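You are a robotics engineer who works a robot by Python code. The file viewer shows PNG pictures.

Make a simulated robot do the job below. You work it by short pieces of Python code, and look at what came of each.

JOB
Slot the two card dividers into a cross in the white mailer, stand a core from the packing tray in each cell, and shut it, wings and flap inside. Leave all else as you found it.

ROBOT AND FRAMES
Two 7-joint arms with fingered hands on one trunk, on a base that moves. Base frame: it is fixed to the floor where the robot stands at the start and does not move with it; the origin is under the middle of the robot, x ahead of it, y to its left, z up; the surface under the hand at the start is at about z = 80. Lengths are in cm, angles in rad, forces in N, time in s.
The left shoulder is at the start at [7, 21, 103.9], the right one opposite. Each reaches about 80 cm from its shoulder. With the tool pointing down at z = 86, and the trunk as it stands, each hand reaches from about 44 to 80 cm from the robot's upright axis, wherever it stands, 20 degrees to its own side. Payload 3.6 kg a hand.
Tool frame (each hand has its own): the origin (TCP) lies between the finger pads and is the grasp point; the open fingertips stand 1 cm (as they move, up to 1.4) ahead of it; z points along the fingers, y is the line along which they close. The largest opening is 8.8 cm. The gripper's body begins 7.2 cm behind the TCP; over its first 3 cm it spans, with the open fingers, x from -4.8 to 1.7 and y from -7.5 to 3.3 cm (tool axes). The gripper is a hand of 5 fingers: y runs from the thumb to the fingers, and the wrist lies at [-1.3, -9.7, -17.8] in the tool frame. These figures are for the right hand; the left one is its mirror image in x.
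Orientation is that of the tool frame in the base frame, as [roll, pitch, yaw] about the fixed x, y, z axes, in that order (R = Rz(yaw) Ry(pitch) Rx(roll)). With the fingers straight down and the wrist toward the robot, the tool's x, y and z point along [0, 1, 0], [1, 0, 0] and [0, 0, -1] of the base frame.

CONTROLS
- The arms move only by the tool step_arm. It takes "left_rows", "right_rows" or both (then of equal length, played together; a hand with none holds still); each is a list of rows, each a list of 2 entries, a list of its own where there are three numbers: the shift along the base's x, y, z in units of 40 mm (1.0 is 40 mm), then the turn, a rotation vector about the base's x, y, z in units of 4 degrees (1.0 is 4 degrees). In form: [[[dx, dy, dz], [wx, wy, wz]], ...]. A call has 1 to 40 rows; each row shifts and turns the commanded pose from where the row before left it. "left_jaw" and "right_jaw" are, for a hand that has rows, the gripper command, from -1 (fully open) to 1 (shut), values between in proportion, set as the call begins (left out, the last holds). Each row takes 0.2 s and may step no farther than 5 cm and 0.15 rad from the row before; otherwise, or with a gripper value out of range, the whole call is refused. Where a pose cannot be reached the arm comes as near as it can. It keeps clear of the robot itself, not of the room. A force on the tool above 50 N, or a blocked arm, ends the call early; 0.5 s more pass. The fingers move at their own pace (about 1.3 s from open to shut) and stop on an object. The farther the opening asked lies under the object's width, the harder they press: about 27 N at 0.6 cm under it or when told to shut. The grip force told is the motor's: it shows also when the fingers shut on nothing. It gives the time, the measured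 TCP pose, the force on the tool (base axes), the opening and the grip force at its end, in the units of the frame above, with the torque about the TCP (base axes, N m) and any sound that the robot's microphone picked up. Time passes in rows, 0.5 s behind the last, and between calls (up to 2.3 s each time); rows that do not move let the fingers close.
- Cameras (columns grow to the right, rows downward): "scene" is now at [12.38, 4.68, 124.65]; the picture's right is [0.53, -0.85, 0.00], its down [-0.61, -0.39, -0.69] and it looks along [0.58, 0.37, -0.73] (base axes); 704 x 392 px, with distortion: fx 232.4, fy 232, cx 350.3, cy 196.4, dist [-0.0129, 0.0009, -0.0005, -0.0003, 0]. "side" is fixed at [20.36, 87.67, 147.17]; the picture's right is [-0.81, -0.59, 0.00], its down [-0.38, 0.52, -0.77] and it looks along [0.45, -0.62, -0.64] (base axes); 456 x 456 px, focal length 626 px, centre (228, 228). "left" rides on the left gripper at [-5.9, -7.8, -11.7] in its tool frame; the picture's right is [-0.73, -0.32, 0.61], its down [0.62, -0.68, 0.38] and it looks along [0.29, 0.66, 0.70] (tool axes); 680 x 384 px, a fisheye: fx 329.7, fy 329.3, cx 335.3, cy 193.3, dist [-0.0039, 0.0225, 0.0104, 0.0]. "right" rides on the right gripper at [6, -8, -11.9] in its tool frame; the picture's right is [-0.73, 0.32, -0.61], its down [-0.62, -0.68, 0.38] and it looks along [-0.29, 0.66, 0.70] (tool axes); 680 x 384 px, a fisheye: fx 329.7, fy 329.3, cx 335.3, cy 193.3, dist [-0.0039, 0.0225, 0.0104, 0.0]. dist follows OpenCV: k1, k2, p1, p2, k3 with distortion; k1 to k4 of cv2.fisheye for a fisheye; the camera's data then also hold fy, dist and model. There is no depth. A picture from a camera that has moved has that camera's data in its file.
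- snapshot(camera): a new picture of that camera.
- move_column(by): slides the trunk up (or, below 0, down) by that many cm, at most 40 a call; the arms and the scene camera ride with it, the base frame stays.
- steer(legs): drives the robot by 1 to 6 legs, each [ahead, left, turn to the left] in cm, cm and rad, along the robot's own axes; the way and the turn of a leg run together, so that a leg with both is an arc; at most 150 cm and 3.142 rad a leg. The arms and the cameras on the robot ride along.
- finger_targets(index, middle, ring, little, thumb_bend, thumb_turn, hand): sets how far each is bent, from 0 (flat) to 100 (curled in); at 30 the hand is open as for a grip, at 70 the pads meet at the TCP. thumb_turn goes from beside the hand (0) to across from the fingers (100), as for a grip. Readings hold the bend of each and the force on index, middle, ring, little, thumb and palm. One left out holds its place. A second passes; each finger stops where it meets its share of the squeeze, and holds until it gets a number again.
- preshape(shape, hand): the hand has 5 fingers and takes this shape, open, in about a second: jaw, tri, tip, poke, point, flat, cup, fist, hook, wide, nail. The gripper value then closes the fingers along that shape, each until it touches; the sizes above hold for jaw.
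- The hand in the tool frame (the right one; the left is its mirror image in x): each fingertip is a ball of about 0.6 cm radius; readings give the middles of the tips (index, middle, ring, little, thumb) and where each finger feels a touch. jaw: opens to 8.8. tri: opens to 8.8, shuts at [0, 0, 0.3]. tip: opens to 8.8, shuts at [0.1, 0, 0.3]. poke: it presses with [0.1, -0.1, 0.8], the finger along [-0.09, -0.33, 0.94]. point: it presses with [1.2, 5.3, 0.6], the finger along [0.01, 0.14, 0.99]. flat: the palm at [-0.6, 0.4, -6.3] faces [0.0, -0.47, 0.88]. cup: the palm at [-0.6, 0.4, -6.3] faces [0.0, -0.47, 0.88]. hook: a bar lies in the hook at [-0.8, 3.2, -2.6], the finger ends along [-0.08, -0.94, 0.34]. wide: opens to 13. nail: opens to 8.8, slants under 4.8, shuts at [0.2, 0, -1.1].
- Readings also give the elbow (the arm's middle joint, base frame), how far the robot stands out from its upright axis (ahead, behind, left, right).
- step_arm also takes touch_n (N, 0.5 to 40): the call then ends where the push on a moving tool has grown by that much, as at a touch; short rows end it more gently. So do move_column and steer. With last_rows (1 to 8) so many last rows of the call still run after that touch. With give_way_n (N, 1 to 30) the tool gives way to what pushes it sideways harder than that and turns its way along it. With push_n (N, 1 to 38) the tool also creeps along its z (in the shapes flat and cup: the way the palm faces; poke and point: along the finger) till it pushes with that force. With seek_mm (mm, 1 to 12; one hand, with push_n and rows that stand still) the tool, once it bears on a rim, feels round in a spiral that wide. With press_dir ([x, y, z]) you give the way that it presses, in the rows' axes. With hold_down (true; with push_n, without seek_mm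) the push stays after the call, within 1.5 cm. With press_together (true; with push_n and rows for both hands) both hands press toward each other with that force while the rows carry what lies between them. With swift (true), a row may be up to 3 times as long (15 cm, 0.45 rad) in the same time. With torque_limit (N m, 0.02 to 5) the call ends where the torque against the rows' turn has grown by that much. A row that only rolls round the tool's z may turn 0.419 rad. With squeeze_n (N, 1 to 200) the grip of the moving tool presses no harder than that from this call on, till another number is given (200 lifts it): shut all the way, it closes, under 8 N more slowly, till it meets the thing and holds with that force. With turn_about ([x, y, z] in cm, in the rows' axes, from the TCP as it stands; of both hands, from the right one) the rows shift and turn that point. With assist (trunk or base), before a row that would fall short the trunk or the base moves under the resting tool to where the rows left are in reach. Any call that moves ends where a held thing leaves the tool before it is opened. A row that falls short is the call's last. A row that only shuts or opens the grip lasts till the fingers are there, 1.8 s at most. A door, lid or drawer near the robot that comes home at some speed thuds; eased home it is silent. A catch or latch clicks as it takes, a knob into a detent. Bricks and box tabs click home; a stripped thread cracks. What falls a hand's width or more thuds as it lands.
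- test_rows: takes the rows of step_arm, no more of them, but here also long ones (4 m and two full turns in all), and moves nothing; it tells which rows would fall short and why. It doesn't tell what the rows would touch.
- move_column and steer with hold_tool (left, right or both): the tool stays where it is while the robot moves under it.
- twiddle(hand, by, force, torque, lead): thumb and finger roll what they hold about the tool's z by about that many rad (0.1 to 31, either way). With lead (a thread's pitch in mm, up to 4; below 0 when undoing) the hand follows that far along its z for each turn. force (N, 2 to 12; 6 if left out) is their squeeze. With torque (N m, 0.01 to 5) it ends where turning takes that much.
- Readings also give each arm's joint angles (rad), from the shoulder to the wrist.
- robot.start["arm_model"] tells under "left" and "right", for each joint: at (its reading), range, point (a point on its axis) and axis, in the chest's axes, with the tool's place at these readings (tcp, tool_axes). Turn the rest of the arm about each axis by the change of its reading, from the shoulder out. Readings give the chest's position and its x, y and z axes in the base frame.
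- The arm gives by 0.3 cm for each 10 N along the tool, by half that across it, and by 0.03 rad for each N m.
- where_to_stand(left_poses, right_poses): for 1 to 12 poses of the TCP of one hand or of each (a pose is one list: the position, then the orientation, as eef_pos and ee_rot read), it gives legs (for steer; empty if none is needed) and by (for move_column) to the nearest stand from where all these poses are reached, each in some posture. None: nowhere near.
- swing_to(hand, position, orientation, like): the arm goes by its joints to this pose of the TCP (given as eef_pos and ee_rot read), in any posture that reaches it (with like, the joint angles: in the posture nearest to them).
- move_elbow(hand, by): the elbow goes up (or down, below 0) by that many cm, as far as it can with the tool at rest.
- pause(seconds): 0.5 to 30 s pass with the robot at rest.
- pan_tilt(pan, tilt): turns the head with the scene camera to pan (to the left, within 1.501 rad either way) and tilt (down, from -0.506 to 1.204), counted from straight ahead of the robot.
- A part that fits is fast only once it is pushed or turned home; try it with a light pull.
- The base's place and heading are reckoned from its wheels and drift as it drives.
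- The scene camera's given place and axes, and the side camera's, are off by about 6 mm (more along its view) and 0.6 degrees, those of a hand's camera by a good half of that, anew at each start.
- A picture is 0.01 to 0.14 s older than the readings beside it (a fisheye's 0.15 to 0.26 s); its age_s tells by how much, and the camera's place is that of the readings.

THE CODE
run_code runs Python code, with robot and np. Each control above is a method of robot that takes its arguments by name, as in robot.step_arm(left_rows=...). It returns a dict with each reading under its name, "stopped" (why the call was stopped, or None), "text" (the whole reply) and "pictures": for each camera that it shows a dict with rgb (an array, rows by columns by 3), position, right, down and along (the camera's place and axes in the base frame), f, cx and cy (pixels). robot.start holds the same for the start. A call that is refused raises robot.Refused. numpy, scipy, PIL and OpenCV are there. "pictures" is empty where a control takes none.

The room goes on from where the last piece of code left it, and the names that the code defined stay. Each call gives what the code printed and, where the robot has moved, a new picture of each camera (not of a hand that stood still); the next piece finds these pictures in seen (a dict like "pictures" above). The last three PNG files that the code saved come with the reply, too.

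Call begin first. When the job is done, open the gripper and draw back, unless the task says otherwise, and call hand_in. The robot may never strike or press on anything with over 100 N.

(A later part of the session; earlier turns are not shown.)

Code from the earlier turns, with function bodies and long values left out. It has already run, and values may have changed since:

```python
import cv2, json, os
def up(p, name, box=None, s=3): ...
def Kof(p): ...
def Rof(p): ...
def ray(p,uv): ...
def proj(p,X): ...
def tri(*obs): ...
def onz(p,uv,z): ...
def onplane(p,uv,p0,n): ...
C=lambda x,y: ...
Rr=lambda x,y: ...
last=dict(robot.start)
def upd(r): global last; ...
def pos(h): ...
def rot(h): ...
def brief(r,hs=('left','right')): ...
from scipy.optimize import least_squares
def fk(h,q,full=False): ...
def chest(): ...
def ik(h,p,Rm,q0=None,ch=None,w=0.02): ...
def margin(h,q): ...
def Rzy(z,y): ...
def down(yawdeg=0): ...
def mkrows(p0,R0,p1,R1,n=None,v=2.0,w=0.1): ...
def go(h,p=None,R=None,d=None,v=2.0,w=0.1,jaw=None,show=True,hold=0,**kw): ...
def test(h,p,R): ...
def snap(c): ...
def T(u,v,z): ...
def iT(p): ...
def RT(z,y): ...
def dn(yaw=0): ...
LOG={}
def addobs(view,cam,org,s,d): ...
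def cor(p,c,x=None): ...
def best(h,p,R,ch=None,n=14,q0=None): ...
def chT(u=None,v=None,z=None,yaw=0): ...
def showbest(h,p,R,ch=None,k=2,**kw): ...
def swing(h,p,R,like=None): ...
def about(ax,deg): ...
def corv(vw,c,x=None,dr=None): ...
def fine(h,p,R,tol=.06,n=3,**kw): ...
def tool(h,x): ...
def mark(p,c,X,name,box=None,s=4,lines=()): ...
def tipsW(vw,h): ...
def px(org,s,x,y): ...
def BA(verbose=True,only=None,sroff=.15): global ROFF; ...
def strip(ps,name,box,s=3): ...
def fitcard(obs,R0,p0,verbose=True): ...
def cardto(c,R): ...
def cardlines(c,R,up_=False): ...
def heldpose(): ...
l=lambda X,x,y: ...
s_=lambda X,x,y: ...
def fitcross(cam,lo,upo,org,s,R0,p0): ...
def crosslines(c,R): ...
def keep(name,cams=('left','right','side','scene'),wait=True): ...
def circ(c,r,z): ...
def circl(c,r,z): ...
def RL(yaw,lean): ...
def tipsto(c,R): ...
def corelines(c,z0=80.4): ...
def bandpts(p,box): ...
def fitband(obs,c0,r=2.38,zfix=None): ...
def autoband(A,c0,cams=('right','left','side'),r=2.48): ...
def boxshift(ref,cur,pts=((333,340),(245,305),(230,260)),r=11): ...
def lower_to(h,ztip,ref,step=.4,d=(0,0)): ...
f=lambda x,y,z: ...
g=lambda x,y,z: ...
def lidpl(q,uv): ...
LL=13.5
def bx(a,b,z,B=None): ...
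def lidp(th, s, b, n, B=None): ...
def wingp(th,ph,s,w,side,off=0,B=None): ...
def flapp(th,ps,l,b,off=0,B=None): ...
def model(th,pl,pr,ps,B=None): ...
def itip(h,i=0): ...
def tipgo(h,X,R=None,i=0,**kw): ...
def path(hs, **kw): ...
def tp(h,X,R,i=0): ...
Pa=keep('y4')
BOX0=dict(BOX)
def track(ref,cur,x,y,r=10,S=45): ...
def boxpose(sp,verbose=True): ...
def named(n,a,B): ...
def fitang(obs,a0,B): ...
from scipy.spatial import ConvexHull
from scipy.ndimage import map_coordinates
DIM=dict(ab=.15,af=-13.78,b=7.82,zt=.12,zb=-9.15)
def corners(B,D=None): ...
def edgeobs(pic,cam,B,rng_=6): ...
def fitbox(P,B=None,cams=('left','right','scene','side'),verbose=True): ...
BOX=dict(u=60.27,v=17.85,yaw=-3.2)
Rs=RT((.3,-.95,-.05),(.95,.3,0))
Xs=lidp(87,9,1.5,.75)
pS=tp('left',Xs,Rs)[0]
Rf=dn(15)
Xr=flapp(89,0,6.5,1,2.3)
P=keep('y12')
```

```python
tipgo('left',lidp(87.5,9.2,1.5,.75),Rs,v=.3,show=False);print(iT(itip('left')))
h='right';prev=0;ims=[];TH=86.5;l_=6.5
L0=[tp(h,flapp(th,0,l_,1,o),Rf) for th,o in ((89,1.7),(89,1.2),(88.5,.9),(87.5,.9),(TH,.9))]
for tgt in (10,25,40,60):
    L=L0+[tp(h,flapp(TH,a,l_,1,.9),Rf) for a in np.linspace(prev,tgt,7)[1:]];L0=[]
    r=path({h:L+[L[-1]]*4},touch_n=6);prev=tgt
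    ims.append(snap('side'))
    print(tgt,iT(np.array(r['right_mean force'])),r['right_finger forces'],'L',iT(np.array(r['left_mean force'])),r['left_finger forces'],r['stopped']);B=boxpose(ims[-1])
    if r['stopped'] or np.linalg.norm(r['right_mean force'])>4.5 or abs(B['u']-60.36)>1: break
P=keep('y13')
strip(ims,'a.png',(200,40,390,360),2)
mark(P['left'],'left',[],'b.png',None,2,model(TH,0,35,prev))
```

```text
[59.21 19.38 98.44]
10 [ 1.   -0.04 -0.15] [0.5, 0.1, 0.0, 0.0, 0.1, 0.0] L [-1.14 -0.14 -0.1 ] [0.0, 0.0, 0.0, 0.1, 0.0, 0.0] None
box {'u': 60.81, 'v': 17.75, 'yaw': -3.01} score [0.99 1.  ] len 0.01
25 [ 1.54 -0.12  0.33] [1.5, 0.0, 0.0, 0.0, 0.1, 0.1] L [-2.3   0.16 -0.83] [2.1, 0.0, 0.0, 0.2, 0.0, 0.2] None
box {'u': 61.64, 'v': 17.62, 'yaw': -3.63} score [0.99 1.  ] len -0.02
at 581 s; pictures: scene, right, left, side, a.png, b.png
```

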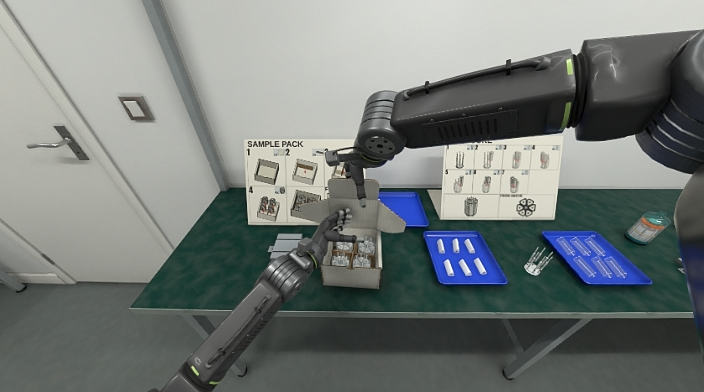

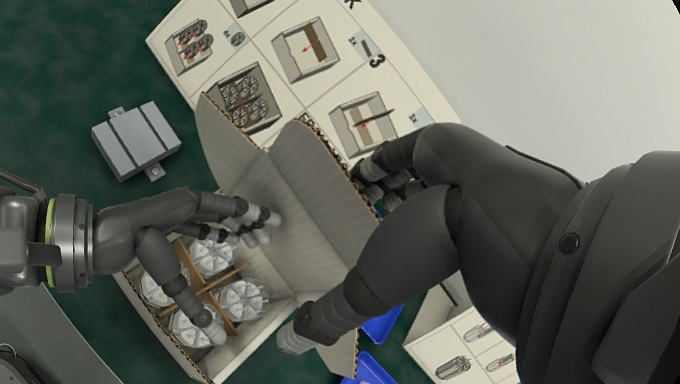

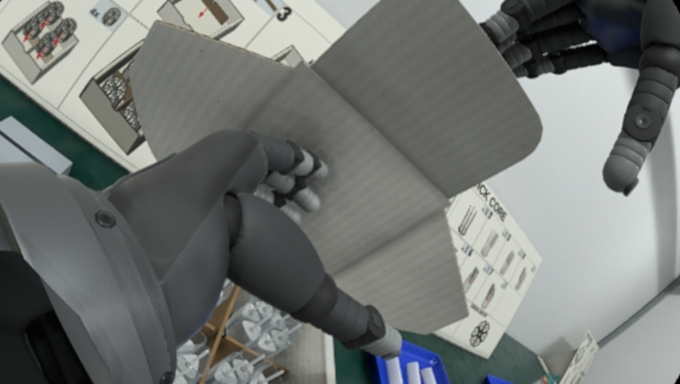

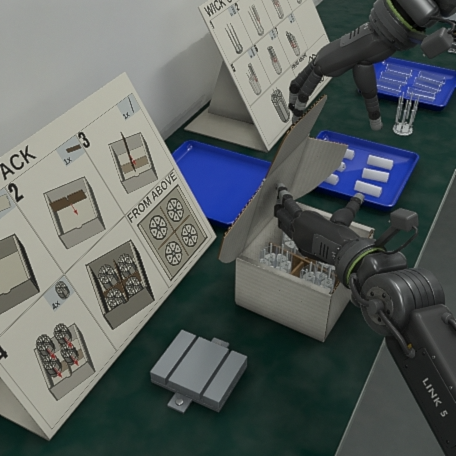

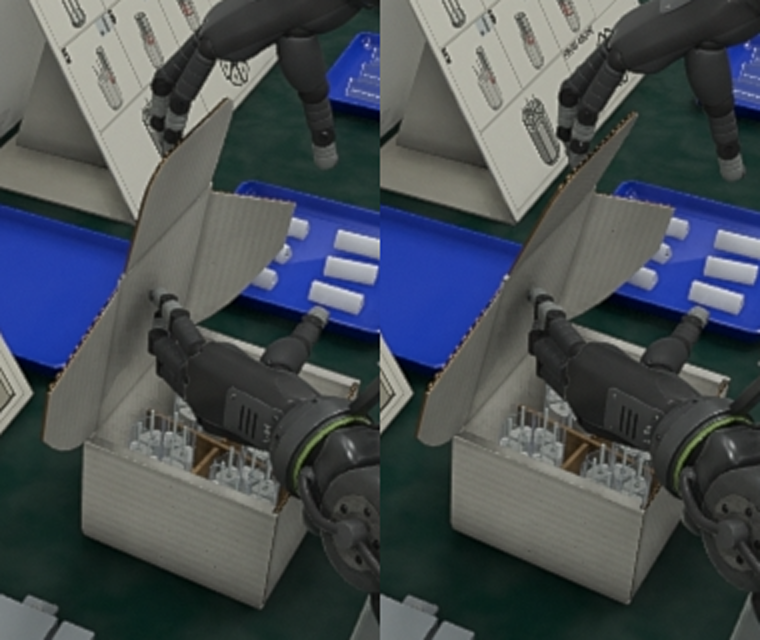

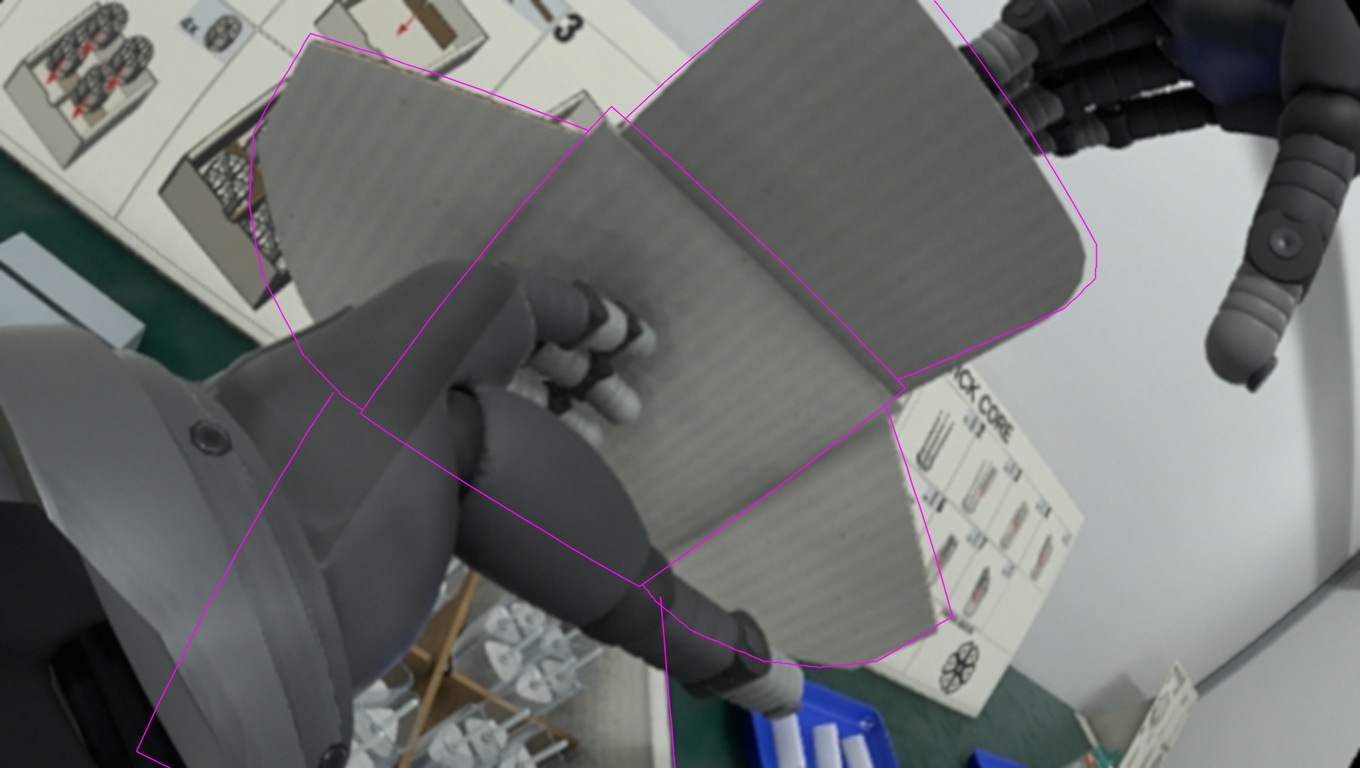

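```python
B=boxpose(P['side']);BOX=dict(u=B['u']-.08,v=B['v']+.1,yaw=B['yaw']-.3)
ql=cor(P['left'],'left');qr=cor(P['right'],'right')
a=fitang([(ql,'LcL',px((0,0),2,608,115)),(ql,'LcR',px((0,0),2,903,397)),(ql,'WtL',px((0,0),2,311,40)),(ql,'WtR',px((0,0),2,937,632)),(ql,'FtR',px((0,0),2,1083,272)),(qr,'FtL',np.array([290,121.])),(qr,'WtL',np.array([201,92.]))],[80,0,35,15],BOX)
def flapcoord(X,th,B=None):
    c=lidp(th,LL,0,0,B);e1=lidp(th,LL+1,0,0,B)-c;e2=lidp(th,LL,0,1,B)-c;d=X-c
    x,y=d@e1,d@e2;r=np.hypot(x,y);return np.degrees(np.arctan2(y,x)+np.arcsin(.9/r)),np.sqrt(r*r-.81)
TH=a[0];prev,l0=flapcoord(itip('right'),TH);print(prev,l0)
ims=[]
for tgt in (30,45,60):
    L=[tp(h,flapp(TH,x,l,1,.9),Rf) for x,l in zip(np.linspace(prev,tgt,7)[1:],np.linspace(l0,min(l0,6.8),7)[1:])];l0=min(l0,6.8)
    r=path({h:L+[L[-1]]*4},touch_n=6);prev=tgt
    ims.append(snap('side'))
    print(tgt,iT(np.array(r['right_mean force'])),r['right_finger forces'],'L',iT(np.array(r['left_mean force'])),r['left_finger forces'],r['stopped']);B=boxpose(ims[-1])
    if r['stopped'] or np.linalg.norm(r['right_mean force'])>4.5 or abs(B['u']-61.64)>.7: break
P=keep('y14')
strip(ims,'a.png',(200,40,390,360),2)
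mark(P['left'],'left',[],'b.png',None,2,model(TH,0,35,prev))
```

```text
box {'u': 61.71, 'v': 17.56, 'yaw': -3.75} score [0.99 1.  ] len 0.03
angles [80.9  1.9 41.9 16.6] res [-1.5 -3.8  1.5 -1.   1.3 -1.2 -0.7 -0.3  4.2  2.3  2.1 -1.1 -1.5  0.4]
15.182425082453678 6.606173491695992
30 [ 1.89 -0.46  0.91] [2.1, 0.0, 0.0, 0.0, 0.1, 0.1] L [-2.58  0.4  -1.34] [3.3, 0.0, 0.0, 0.0, 0.0, 0.1] None
box {'u': 62.02, 'v': 17.75, 'yaw': -2.99} score [0.99 1.  ] len 0.03
45 [1.38 0.08 2.22] [2.6, 0.0, 0.0, 0.0, 0.0, 0.0] L [-2.46  0.01 -0.67] [2.8, 0.1, 0.1, 0.0, 0.1, 0.0] None
box {'u': 62.26, 'v': 17.56, 'yaw': -3.8} score [0.99 1.  ] len 0.01
60 [0.14 0.91 2.87] [2.0, 0.0, 0.1, 0.1, 0.0, 0.1] L [-1.58  0.01 -0.83] [1.6, 0.0, 0.0, 0.1, 0.0, 0.0] None
box {'u': 62.39, 'v': 17.52, 'yaw': -4.48} score [0.99 1.  ] len 0.0
at 588 s; pictures: scene, right, left, side, a.png, b.png
```

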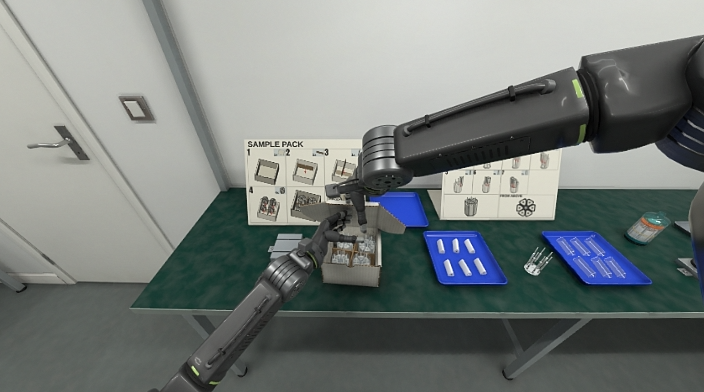

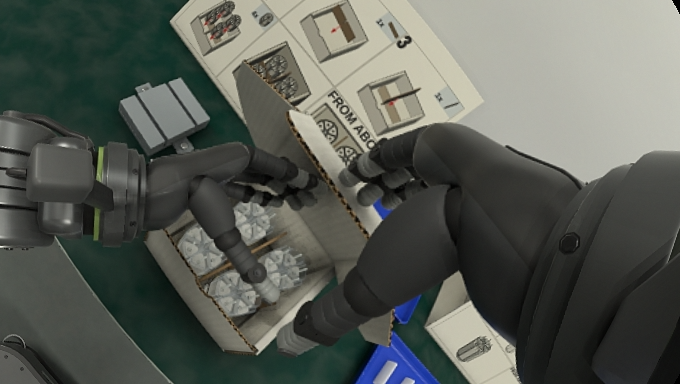

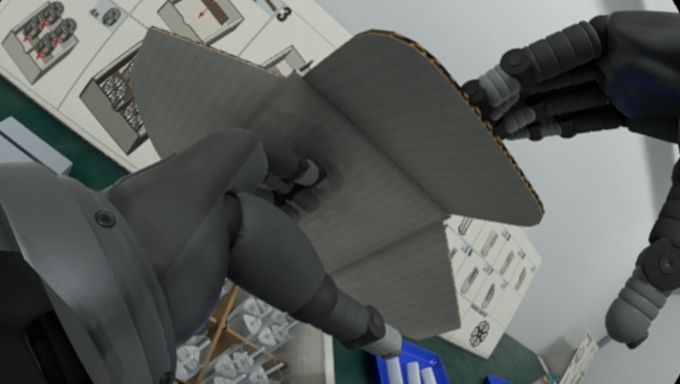

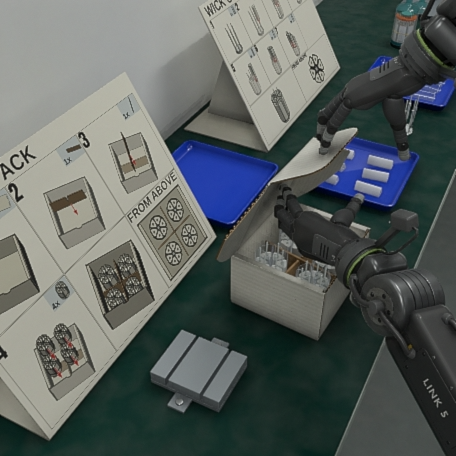

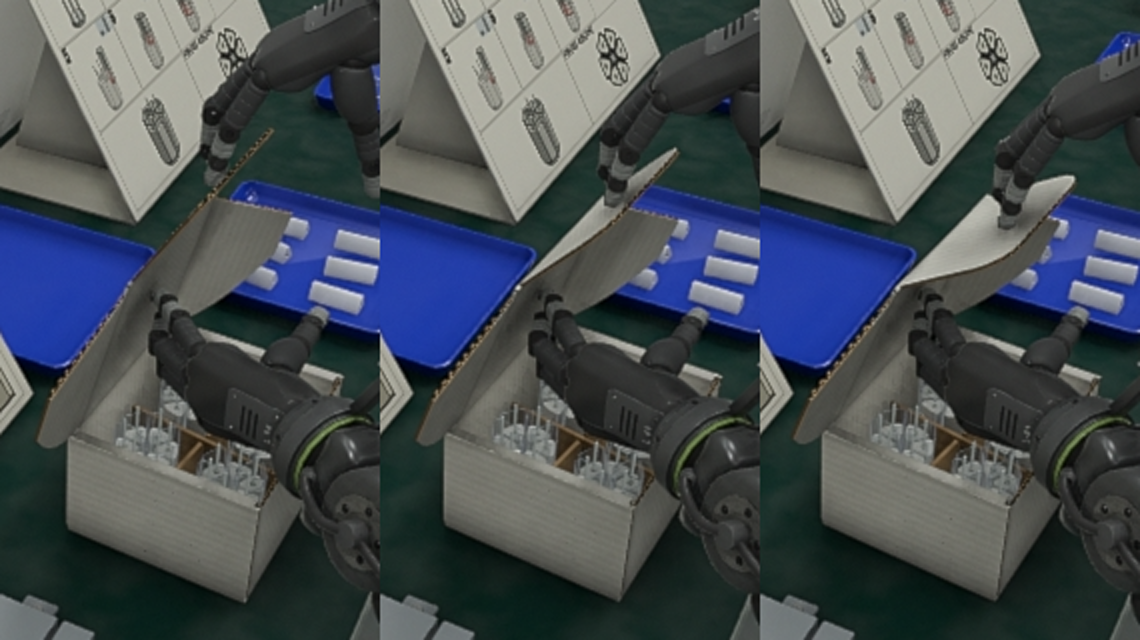

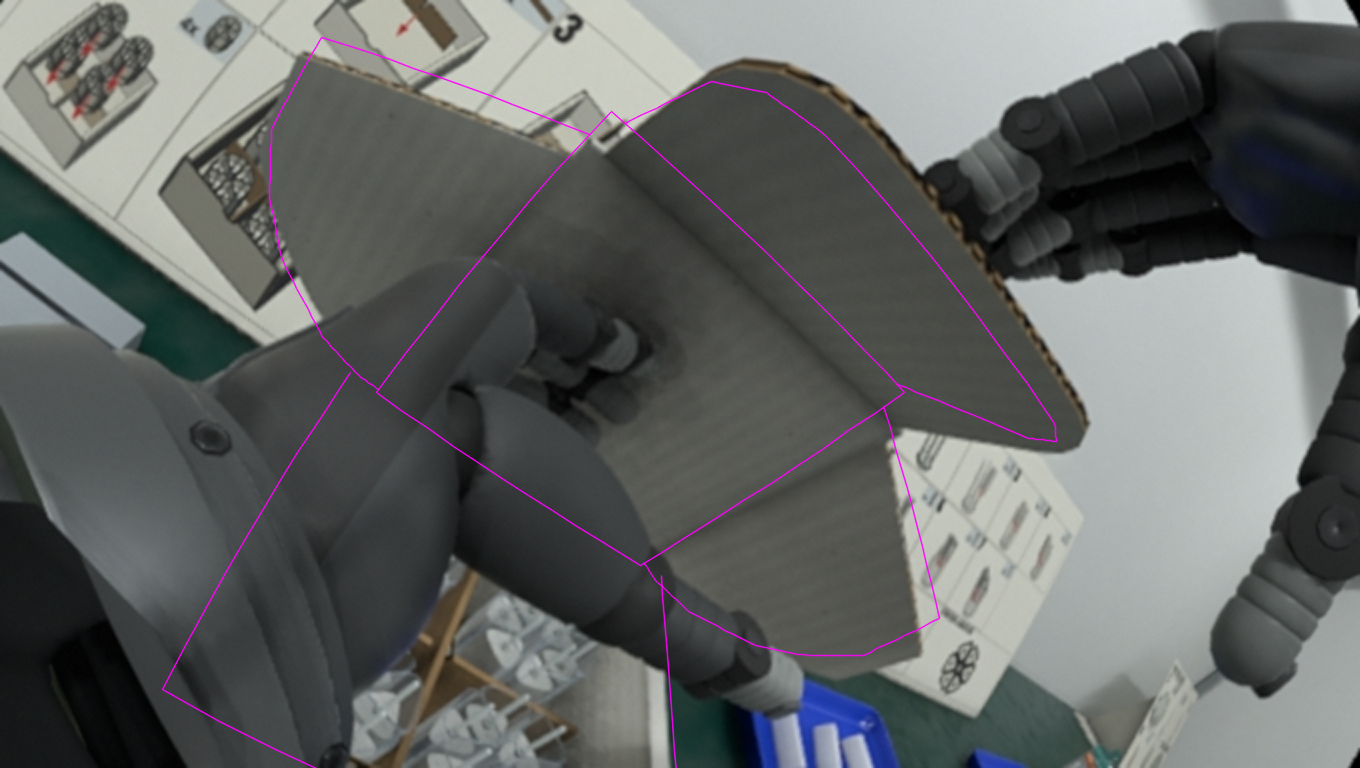

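```python
B=boxpose(P['side']);BOX=dict(u=B['u']-.08,v=B['v']+.1,yaw=B['yaw']-.3);fitbox(P)
ql=cor(P['left'],'left');qr=cor(P['right'],'right')
LL=13.35
a=fitang([(ql,'LcL',px((0,0),2,590,138)),(ql,'LcR',px((0,0),2,897,435)),(ql,'WtL',px((0,0),2,303,55)),(ql,'WtR',px((0,0),2,921,653)),(ql,'FtR',px((0,0),2,1080,443)),(ql,'FtL',px((0,0),2,745,66)),(qr,'FtL',np.array([289,114.])),(qr,'WtL',np.array([243,62.]))],[75,0,35,50],BOX)
mark(P['left'],'left',[],'a.png',None,2,model(*a))
TH=a[0];prev,l0=flapcoord(itip('right'),TH);print(prev,l0)
ims=[]
for tgt,th2 in ((65,TH+.5),(80,TH+2),(92,TH+4)):
    L=[tp(h,flapp(th,x,l0,1,.9),Rf) for x,th in zip(np.linspace(prev,tgt,7)[1:],np.linspace(TH,th2,7)[1:])]
    r=path({h:L+[L[-1]]*4},touch_n=6);prev=tgt;TH=th2
    ims.append(snap('side'))
    print(tgt,iT(np.array(r['right_mean force'])),r['right_finger forces'],'L',iT(np.array(r['left_mean force'])),r['left_finger forces'],r['stopped']);B=boxpose(ims[-1])
    if r['stopped'] or np.linalg.norm(r['right_mean force'])>5 or abs(B['u']-62.39)>.7: break
P=keep('y15')
strip(ims,'b.png',(200,40,390,360),2)
mark(P['left'],'left',[],'c.png',None,2,model(TH,0,35,prev))
```

```text
box {'u': 62.39, 'v': 17.51, 'yaw': -4.5} score [0.99 1.  ] len 0.01
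box {'u': 62.33, 'v': 17.5, 'yaw': -5.48} n 86 rms 0.87
angles [74.5  3.8 42.8 47.2] res [ 1.2 -8.   3.5 -9.8 -0.8 -3.8 -0.7 -0.5 -2.9  0.2 14.   2.5 -7.6  4.8
 -2.2 -1.6]
48.05986378559953 6.146119039050706
65 [ 0.36 -0.35  2.8 ] [1.1, 1.3, 0.1, 0.0, 0.0, 0.1] L [-1.95  0.09 -0.35] [1.9, 0.0, 0.0, 0.0, 0.1, 0.0] None
box {'u': 62.38, 'v': 17.52, 'yaw': -4.52} score [0.99 1.  ] len 0.02
80 [0.27 0.34 2.57] [0.0, 2.5, 0.0, 0.0, 0.1, 0.1] L [-1.54 -0.41 -0.54] [1.5, 0.0, 0.0, 0.0, 0.0, 0.1] None
box {'u': 62.38, 'v': 17.52, 'yaw': -4.55} score [0.99 1.  ] len 0.01
92 [-0.06 -0.88  2.79] [0.0, 2.4, 0.0, 0.1, 0.1, 0.1] L [-1.48 -0.07 -0.23] [1.7, 0.0, 0.0, 0.1, 0.1, 0.0] None
box {'u': 62.39, 'v': 17.53, 'yaw': -4.53} score [0.99 1.  ] len 0.0
at 596 s; pictures: scene, right, left, side, a.png, b.png, c.png
```

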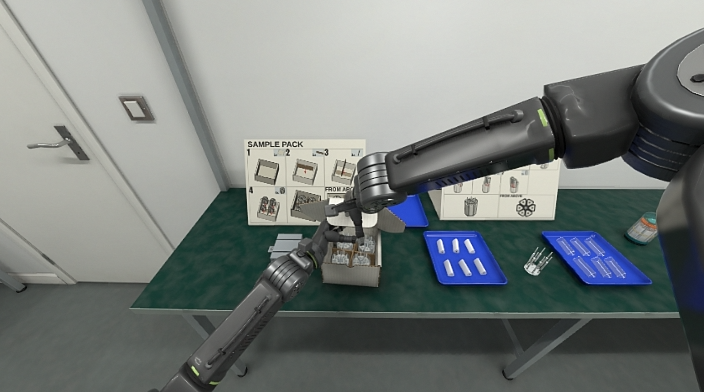

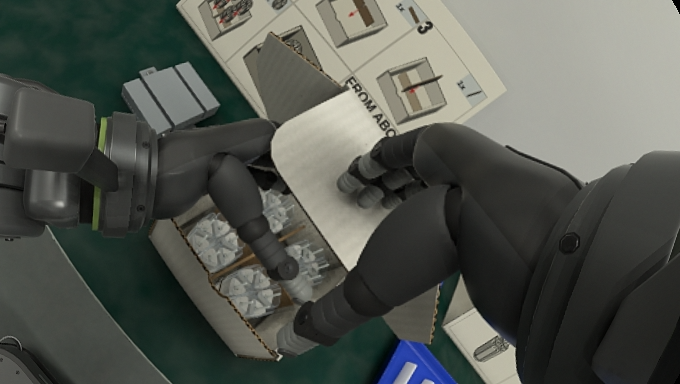

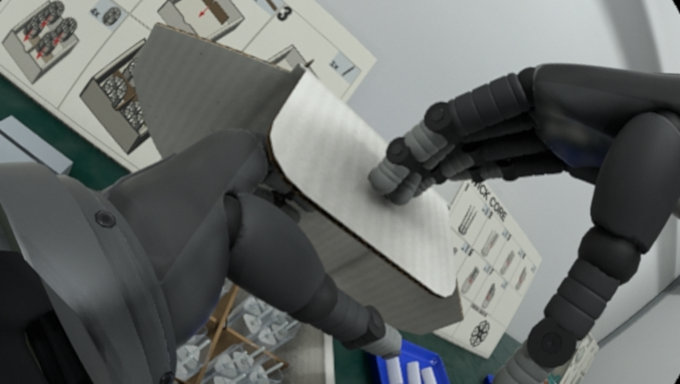

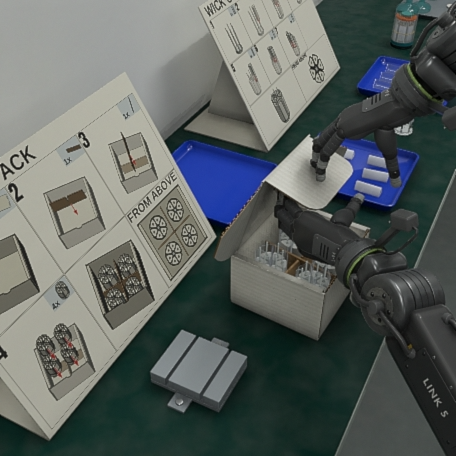

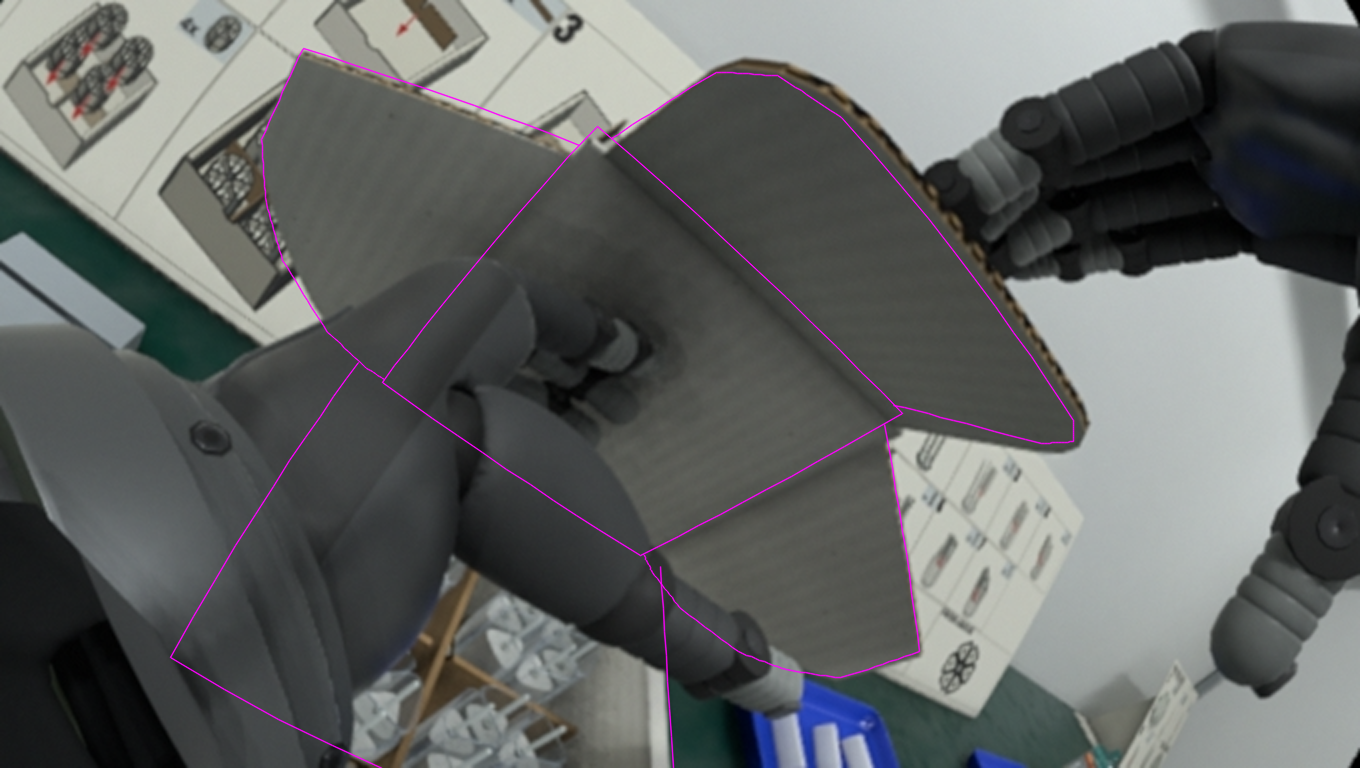

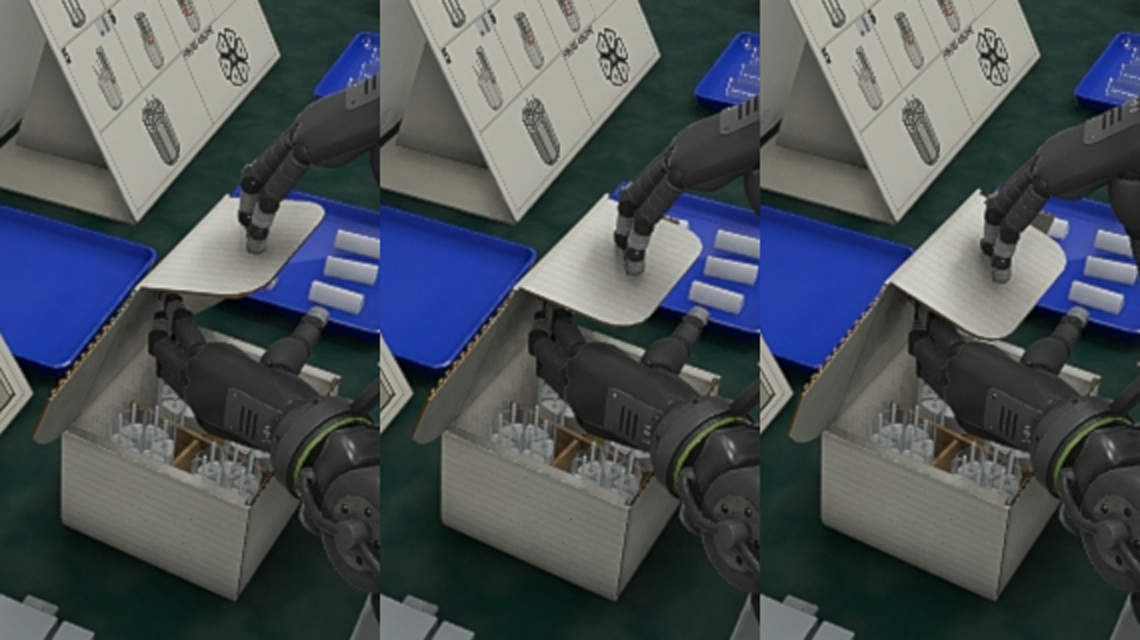

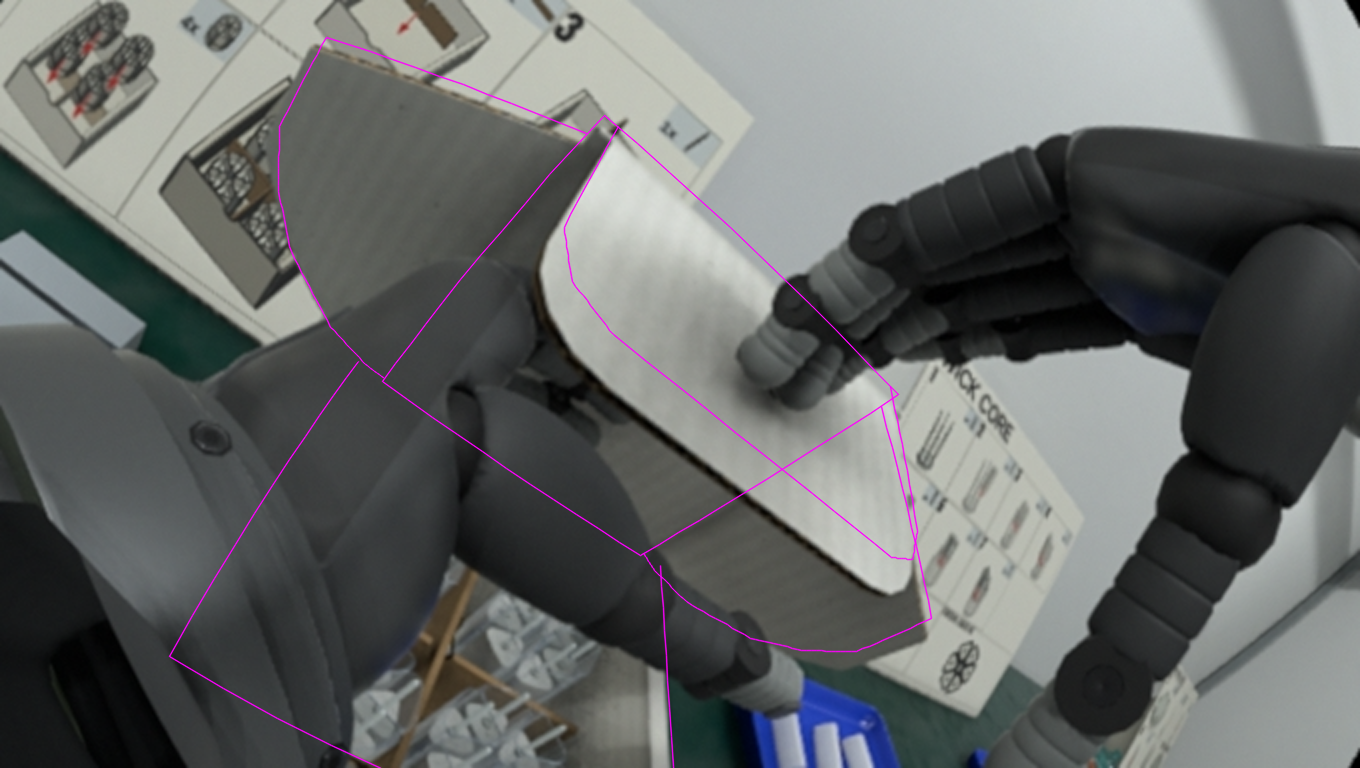

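```python
L=[tp(h,flapp(th,x,l0,1,.9),Rf) for x,th in zip(np.linspace(prev,105,7)[1:],np.linspace(TH,TH+1,7)[1:])]
r=path({h:L+[L[-1]]*4},touch_n=6);prev=105;TH+=1
print(iT(np.array(r['right_mean force'])),r['right_finger forces'],'L',iT(np.array(r['left_mean force'])),r['left_finger forces'],r['stopped'])
Pa=keep('y16');boxpose(Pa['side'])
go('right',d=T(-1.0,0,2.5),v=.3,show=False)
go('right',d=T(-.5,0,3),v=.6,show=False)
P=keep('y17');boxpose(P['side']);print(iT(np.array(last['left_mean force'])),last['left_finger forces'])
strip([Pa['side'],P['side']],'a.png',(200,60,390,360),3)
mark(Pa['left'],'left',[],'b.png',(100,0,560,384),2,model(77,0,35,108))
mark(P['left'],'left',[],'c.png',(100,0,560,384),2,model(80,0,35,88))
```

```text
Traceback (most recent call last):
  File "code111", line 3, in <module>
    print(iT(np.array(r['right_mean force'])),r['right_finger forces'],'L',iT(np.array(r['left_mean force'])),r['left_finger forces'],r['stopped'])
                      ~^^^^^^^^^^^^^^^^^^^^
KeyError: 'right_mean force'
at 597 s; pictures: scene, right, side
```

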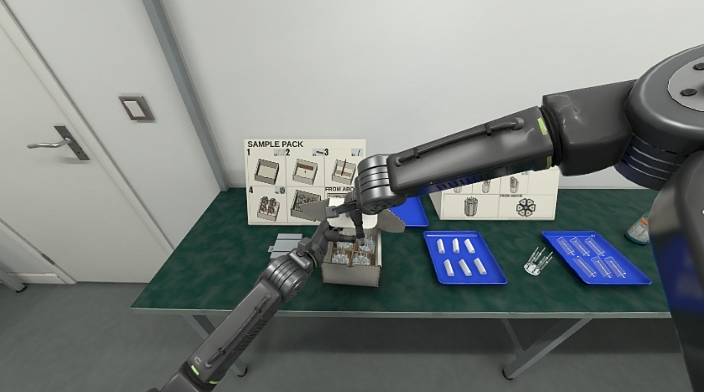

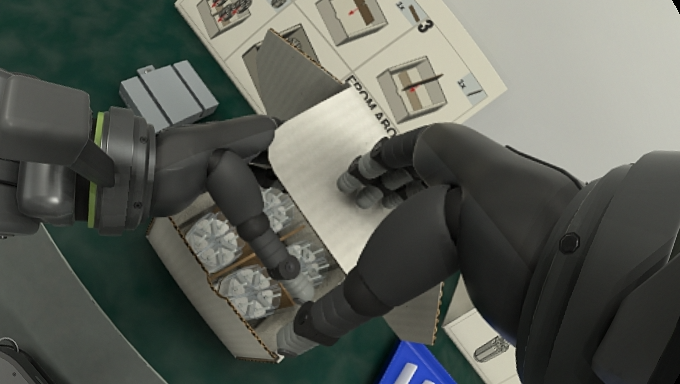

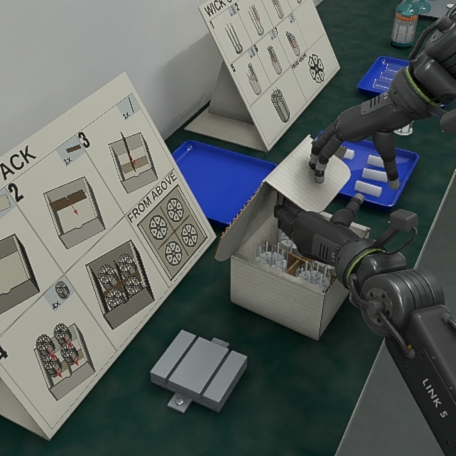

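```python
print(r['text'])
P=keep('y16');boxpose(P['side'])
print(iT(np.array(last['right_mean force'])),last['right_finger forces'],'L',iT(np.array(last['left_mean force'])),last['left_finger forces'],last.get('left_touch'))
print(iT(itip('right')),iT(itip('right',4)),iT(itip('left',4)))
up(P['left'],'a.png',None,2);up(P['side'],'b.png',(200,100,456,360),4)
```

```text
clock: 597.3
left_eef_pos: [49.97, 26.73, 97.83]
left_ee_rot: [-3.136, 1.516, 2.055]
left_force: [0.6, 0.1, 0.1]
left_wrist_torque: [-0.01, 0.0, -0.02]
left_opening: 9.14
left_grip_force: 0.0
left_shape: fingers
left_bend: [24.0, 36.0, 38.0, 39.0, 33.0, 97.0]
left_finger forces: [0.0, 0.0, 0.1, 0.0, 0.1, 0.9]
left_fingertips: [[-0.48, 5.65, -0.13], [0.97, 4.5, 0.26], [2.31, 4.19, -0.05], [3.6, 4.18, -1.17], [0.01, -4.98, 0.07]]
left_joint angles: [0.358, 0.377, -0.618, 1.847, 0.278, -0.379, 1.782]
left_elbow: [7.8, 51.25, 90.67]
right_eef_pos: [45.92, 26.04, 101.71]
right_ee_rot: [3.135, 0.005, 2.006]
right_force: [-0.5, -0.5, 4.2]
right_wrist_torque: [0.0, -0.28, -0.02]
right_opening: 7.75
right_grip_force: 1.7
right_shape: fingers
right_bend: [37.0, 35.0, 27.0, 18.0, 30.0, 97.0]
right_finger forces: [0.0, 0.0, 4.1, 0.0, 0.0, 0.0]
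right_fingertips: [[0.56, 4.28, 0.24], [-0.94, 4.4, 0.43], [-2.32, 5.39, -0.02], [-3.9, 5.51, -2.09], [0.02, -4.97, 0.13]]
right_touch: [-, -, [-2.69, 5.79, 0.38], -, -]
right_joint angles: [2.161, 0.328, -2.185, 1.885, 1.283, -0.841, 1.452]
right_elbow: [31.02, -4.92, 132.53]
right joints allow a turn about the tool's z of: [1.571, -1.92]
trunk travel left (down, up): [-70.7, 23.3]
robot x, y, heading: [-6.1, 17.84, 0.176]
stands out: [62.9, 26.7, 37.9, 35.5]
chest position: [-5.85, 17.75, 117.07]
chest axes: [[0.9848, 0.174, -0.0022], [-0.174, 0.9848, -0.0003], [0.0021, 0.0006, 1.0]]
head pan, tilt: [0.002, 0.648]
stopped in row 4 (right hand): the force on the tool changed by as much as was asked; the commanded pose now lies on the row's line, as far along as the tool got
box {'u': 62.39, 'v': 17.53, 'yaw': -4.54} score [0.99 1.  ] len 0.01
[-1.68 -0.41  4.09] [0.1, 0.0, 4.4, 0.1, 0.1, 0.1] L [ 0.84  0.44 -0.73] [0.1, 0.0, 0.0, 0.0, 0.0, 1.0] [[-1.02, 6.37, 0.21], None, None, None, None]
[ 53.71  19.35 101.5 ] [ 44.91  16.44 101.55] [49.1  16.08 97.82]
at 598 s; pictures: scene, side, a.png, b.png
```

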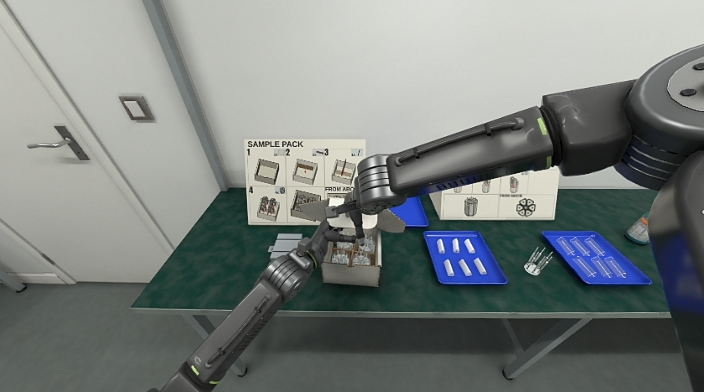

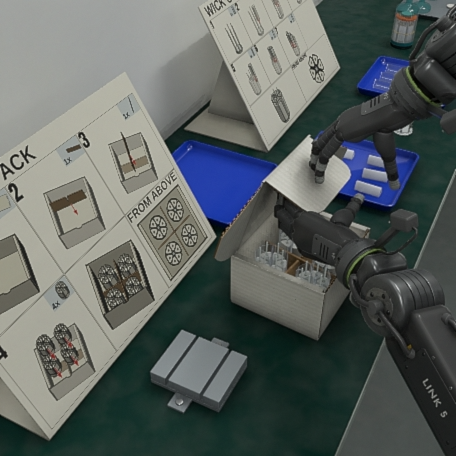

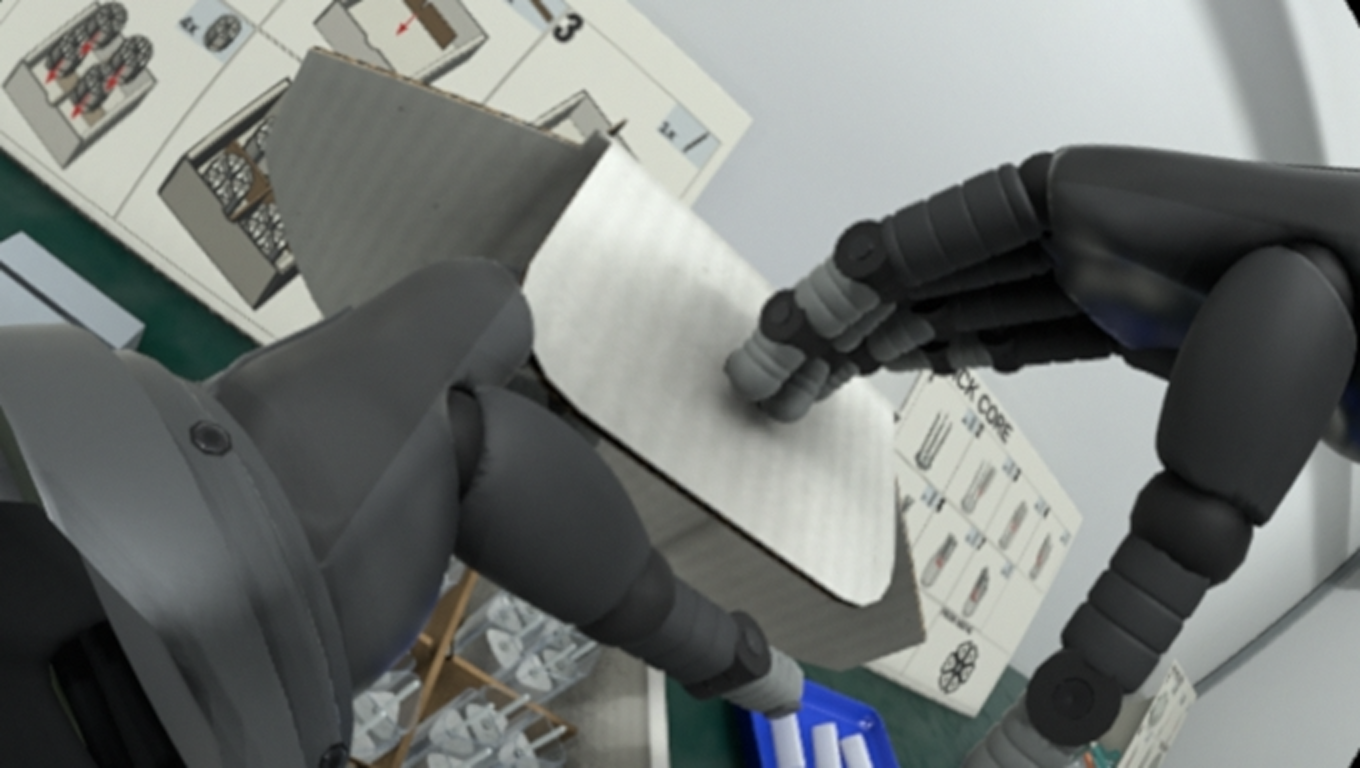

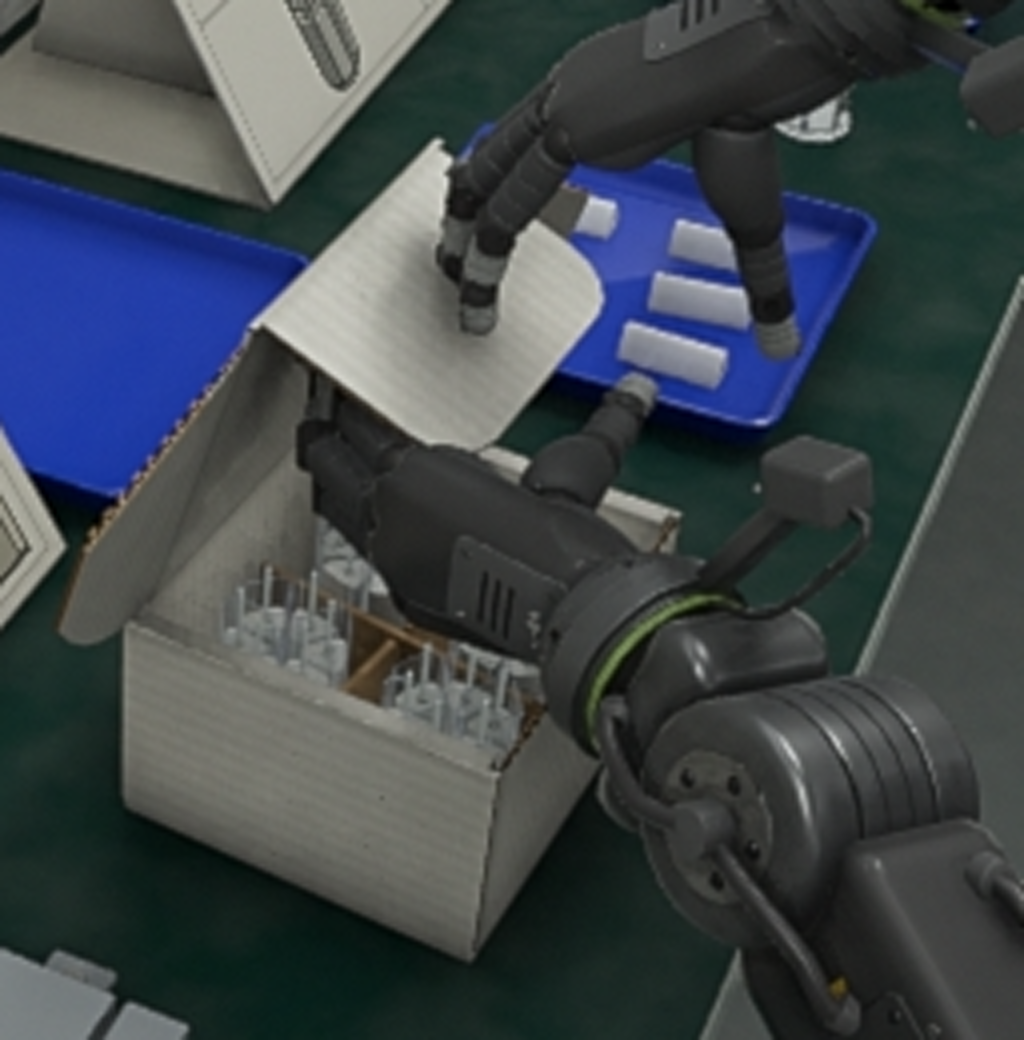

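```python
go('right',d=T(-.8,0,2.5),v=.3,show=False)
go('right',d=T(0,0,3),v=.6,show=False)
go('right',d=T(-3,-8,4),v=1.5,show=False)
P=keep('y17');boxpose(P['side']);print(iT(np.array(last['left_mean force'])),last['left_finger forces'])
mark(P['side'],'side',[],'a.png',(200,100,400,360),4,model(80,0,38,82))
mark(P['right'],'right',[],'b.png',(0,0,460,384),2,model(80,0,38,82))
mark(P['left'],'left',[],'c.png',(100,0,560,384),2,model(80,0,38,82))
```

```text
box {'u': 62.4, 'v': 17.53, 'yaw': -4.47} score [0.99 1.  ] len 0.01
[-0.09 -0.14 -0.1 ] [0.1, 0.0, 0.0, 0.0, 0.0, 0.1]
at 604 s; pictures: scene, right, side, a.png, b.png, c.png
```

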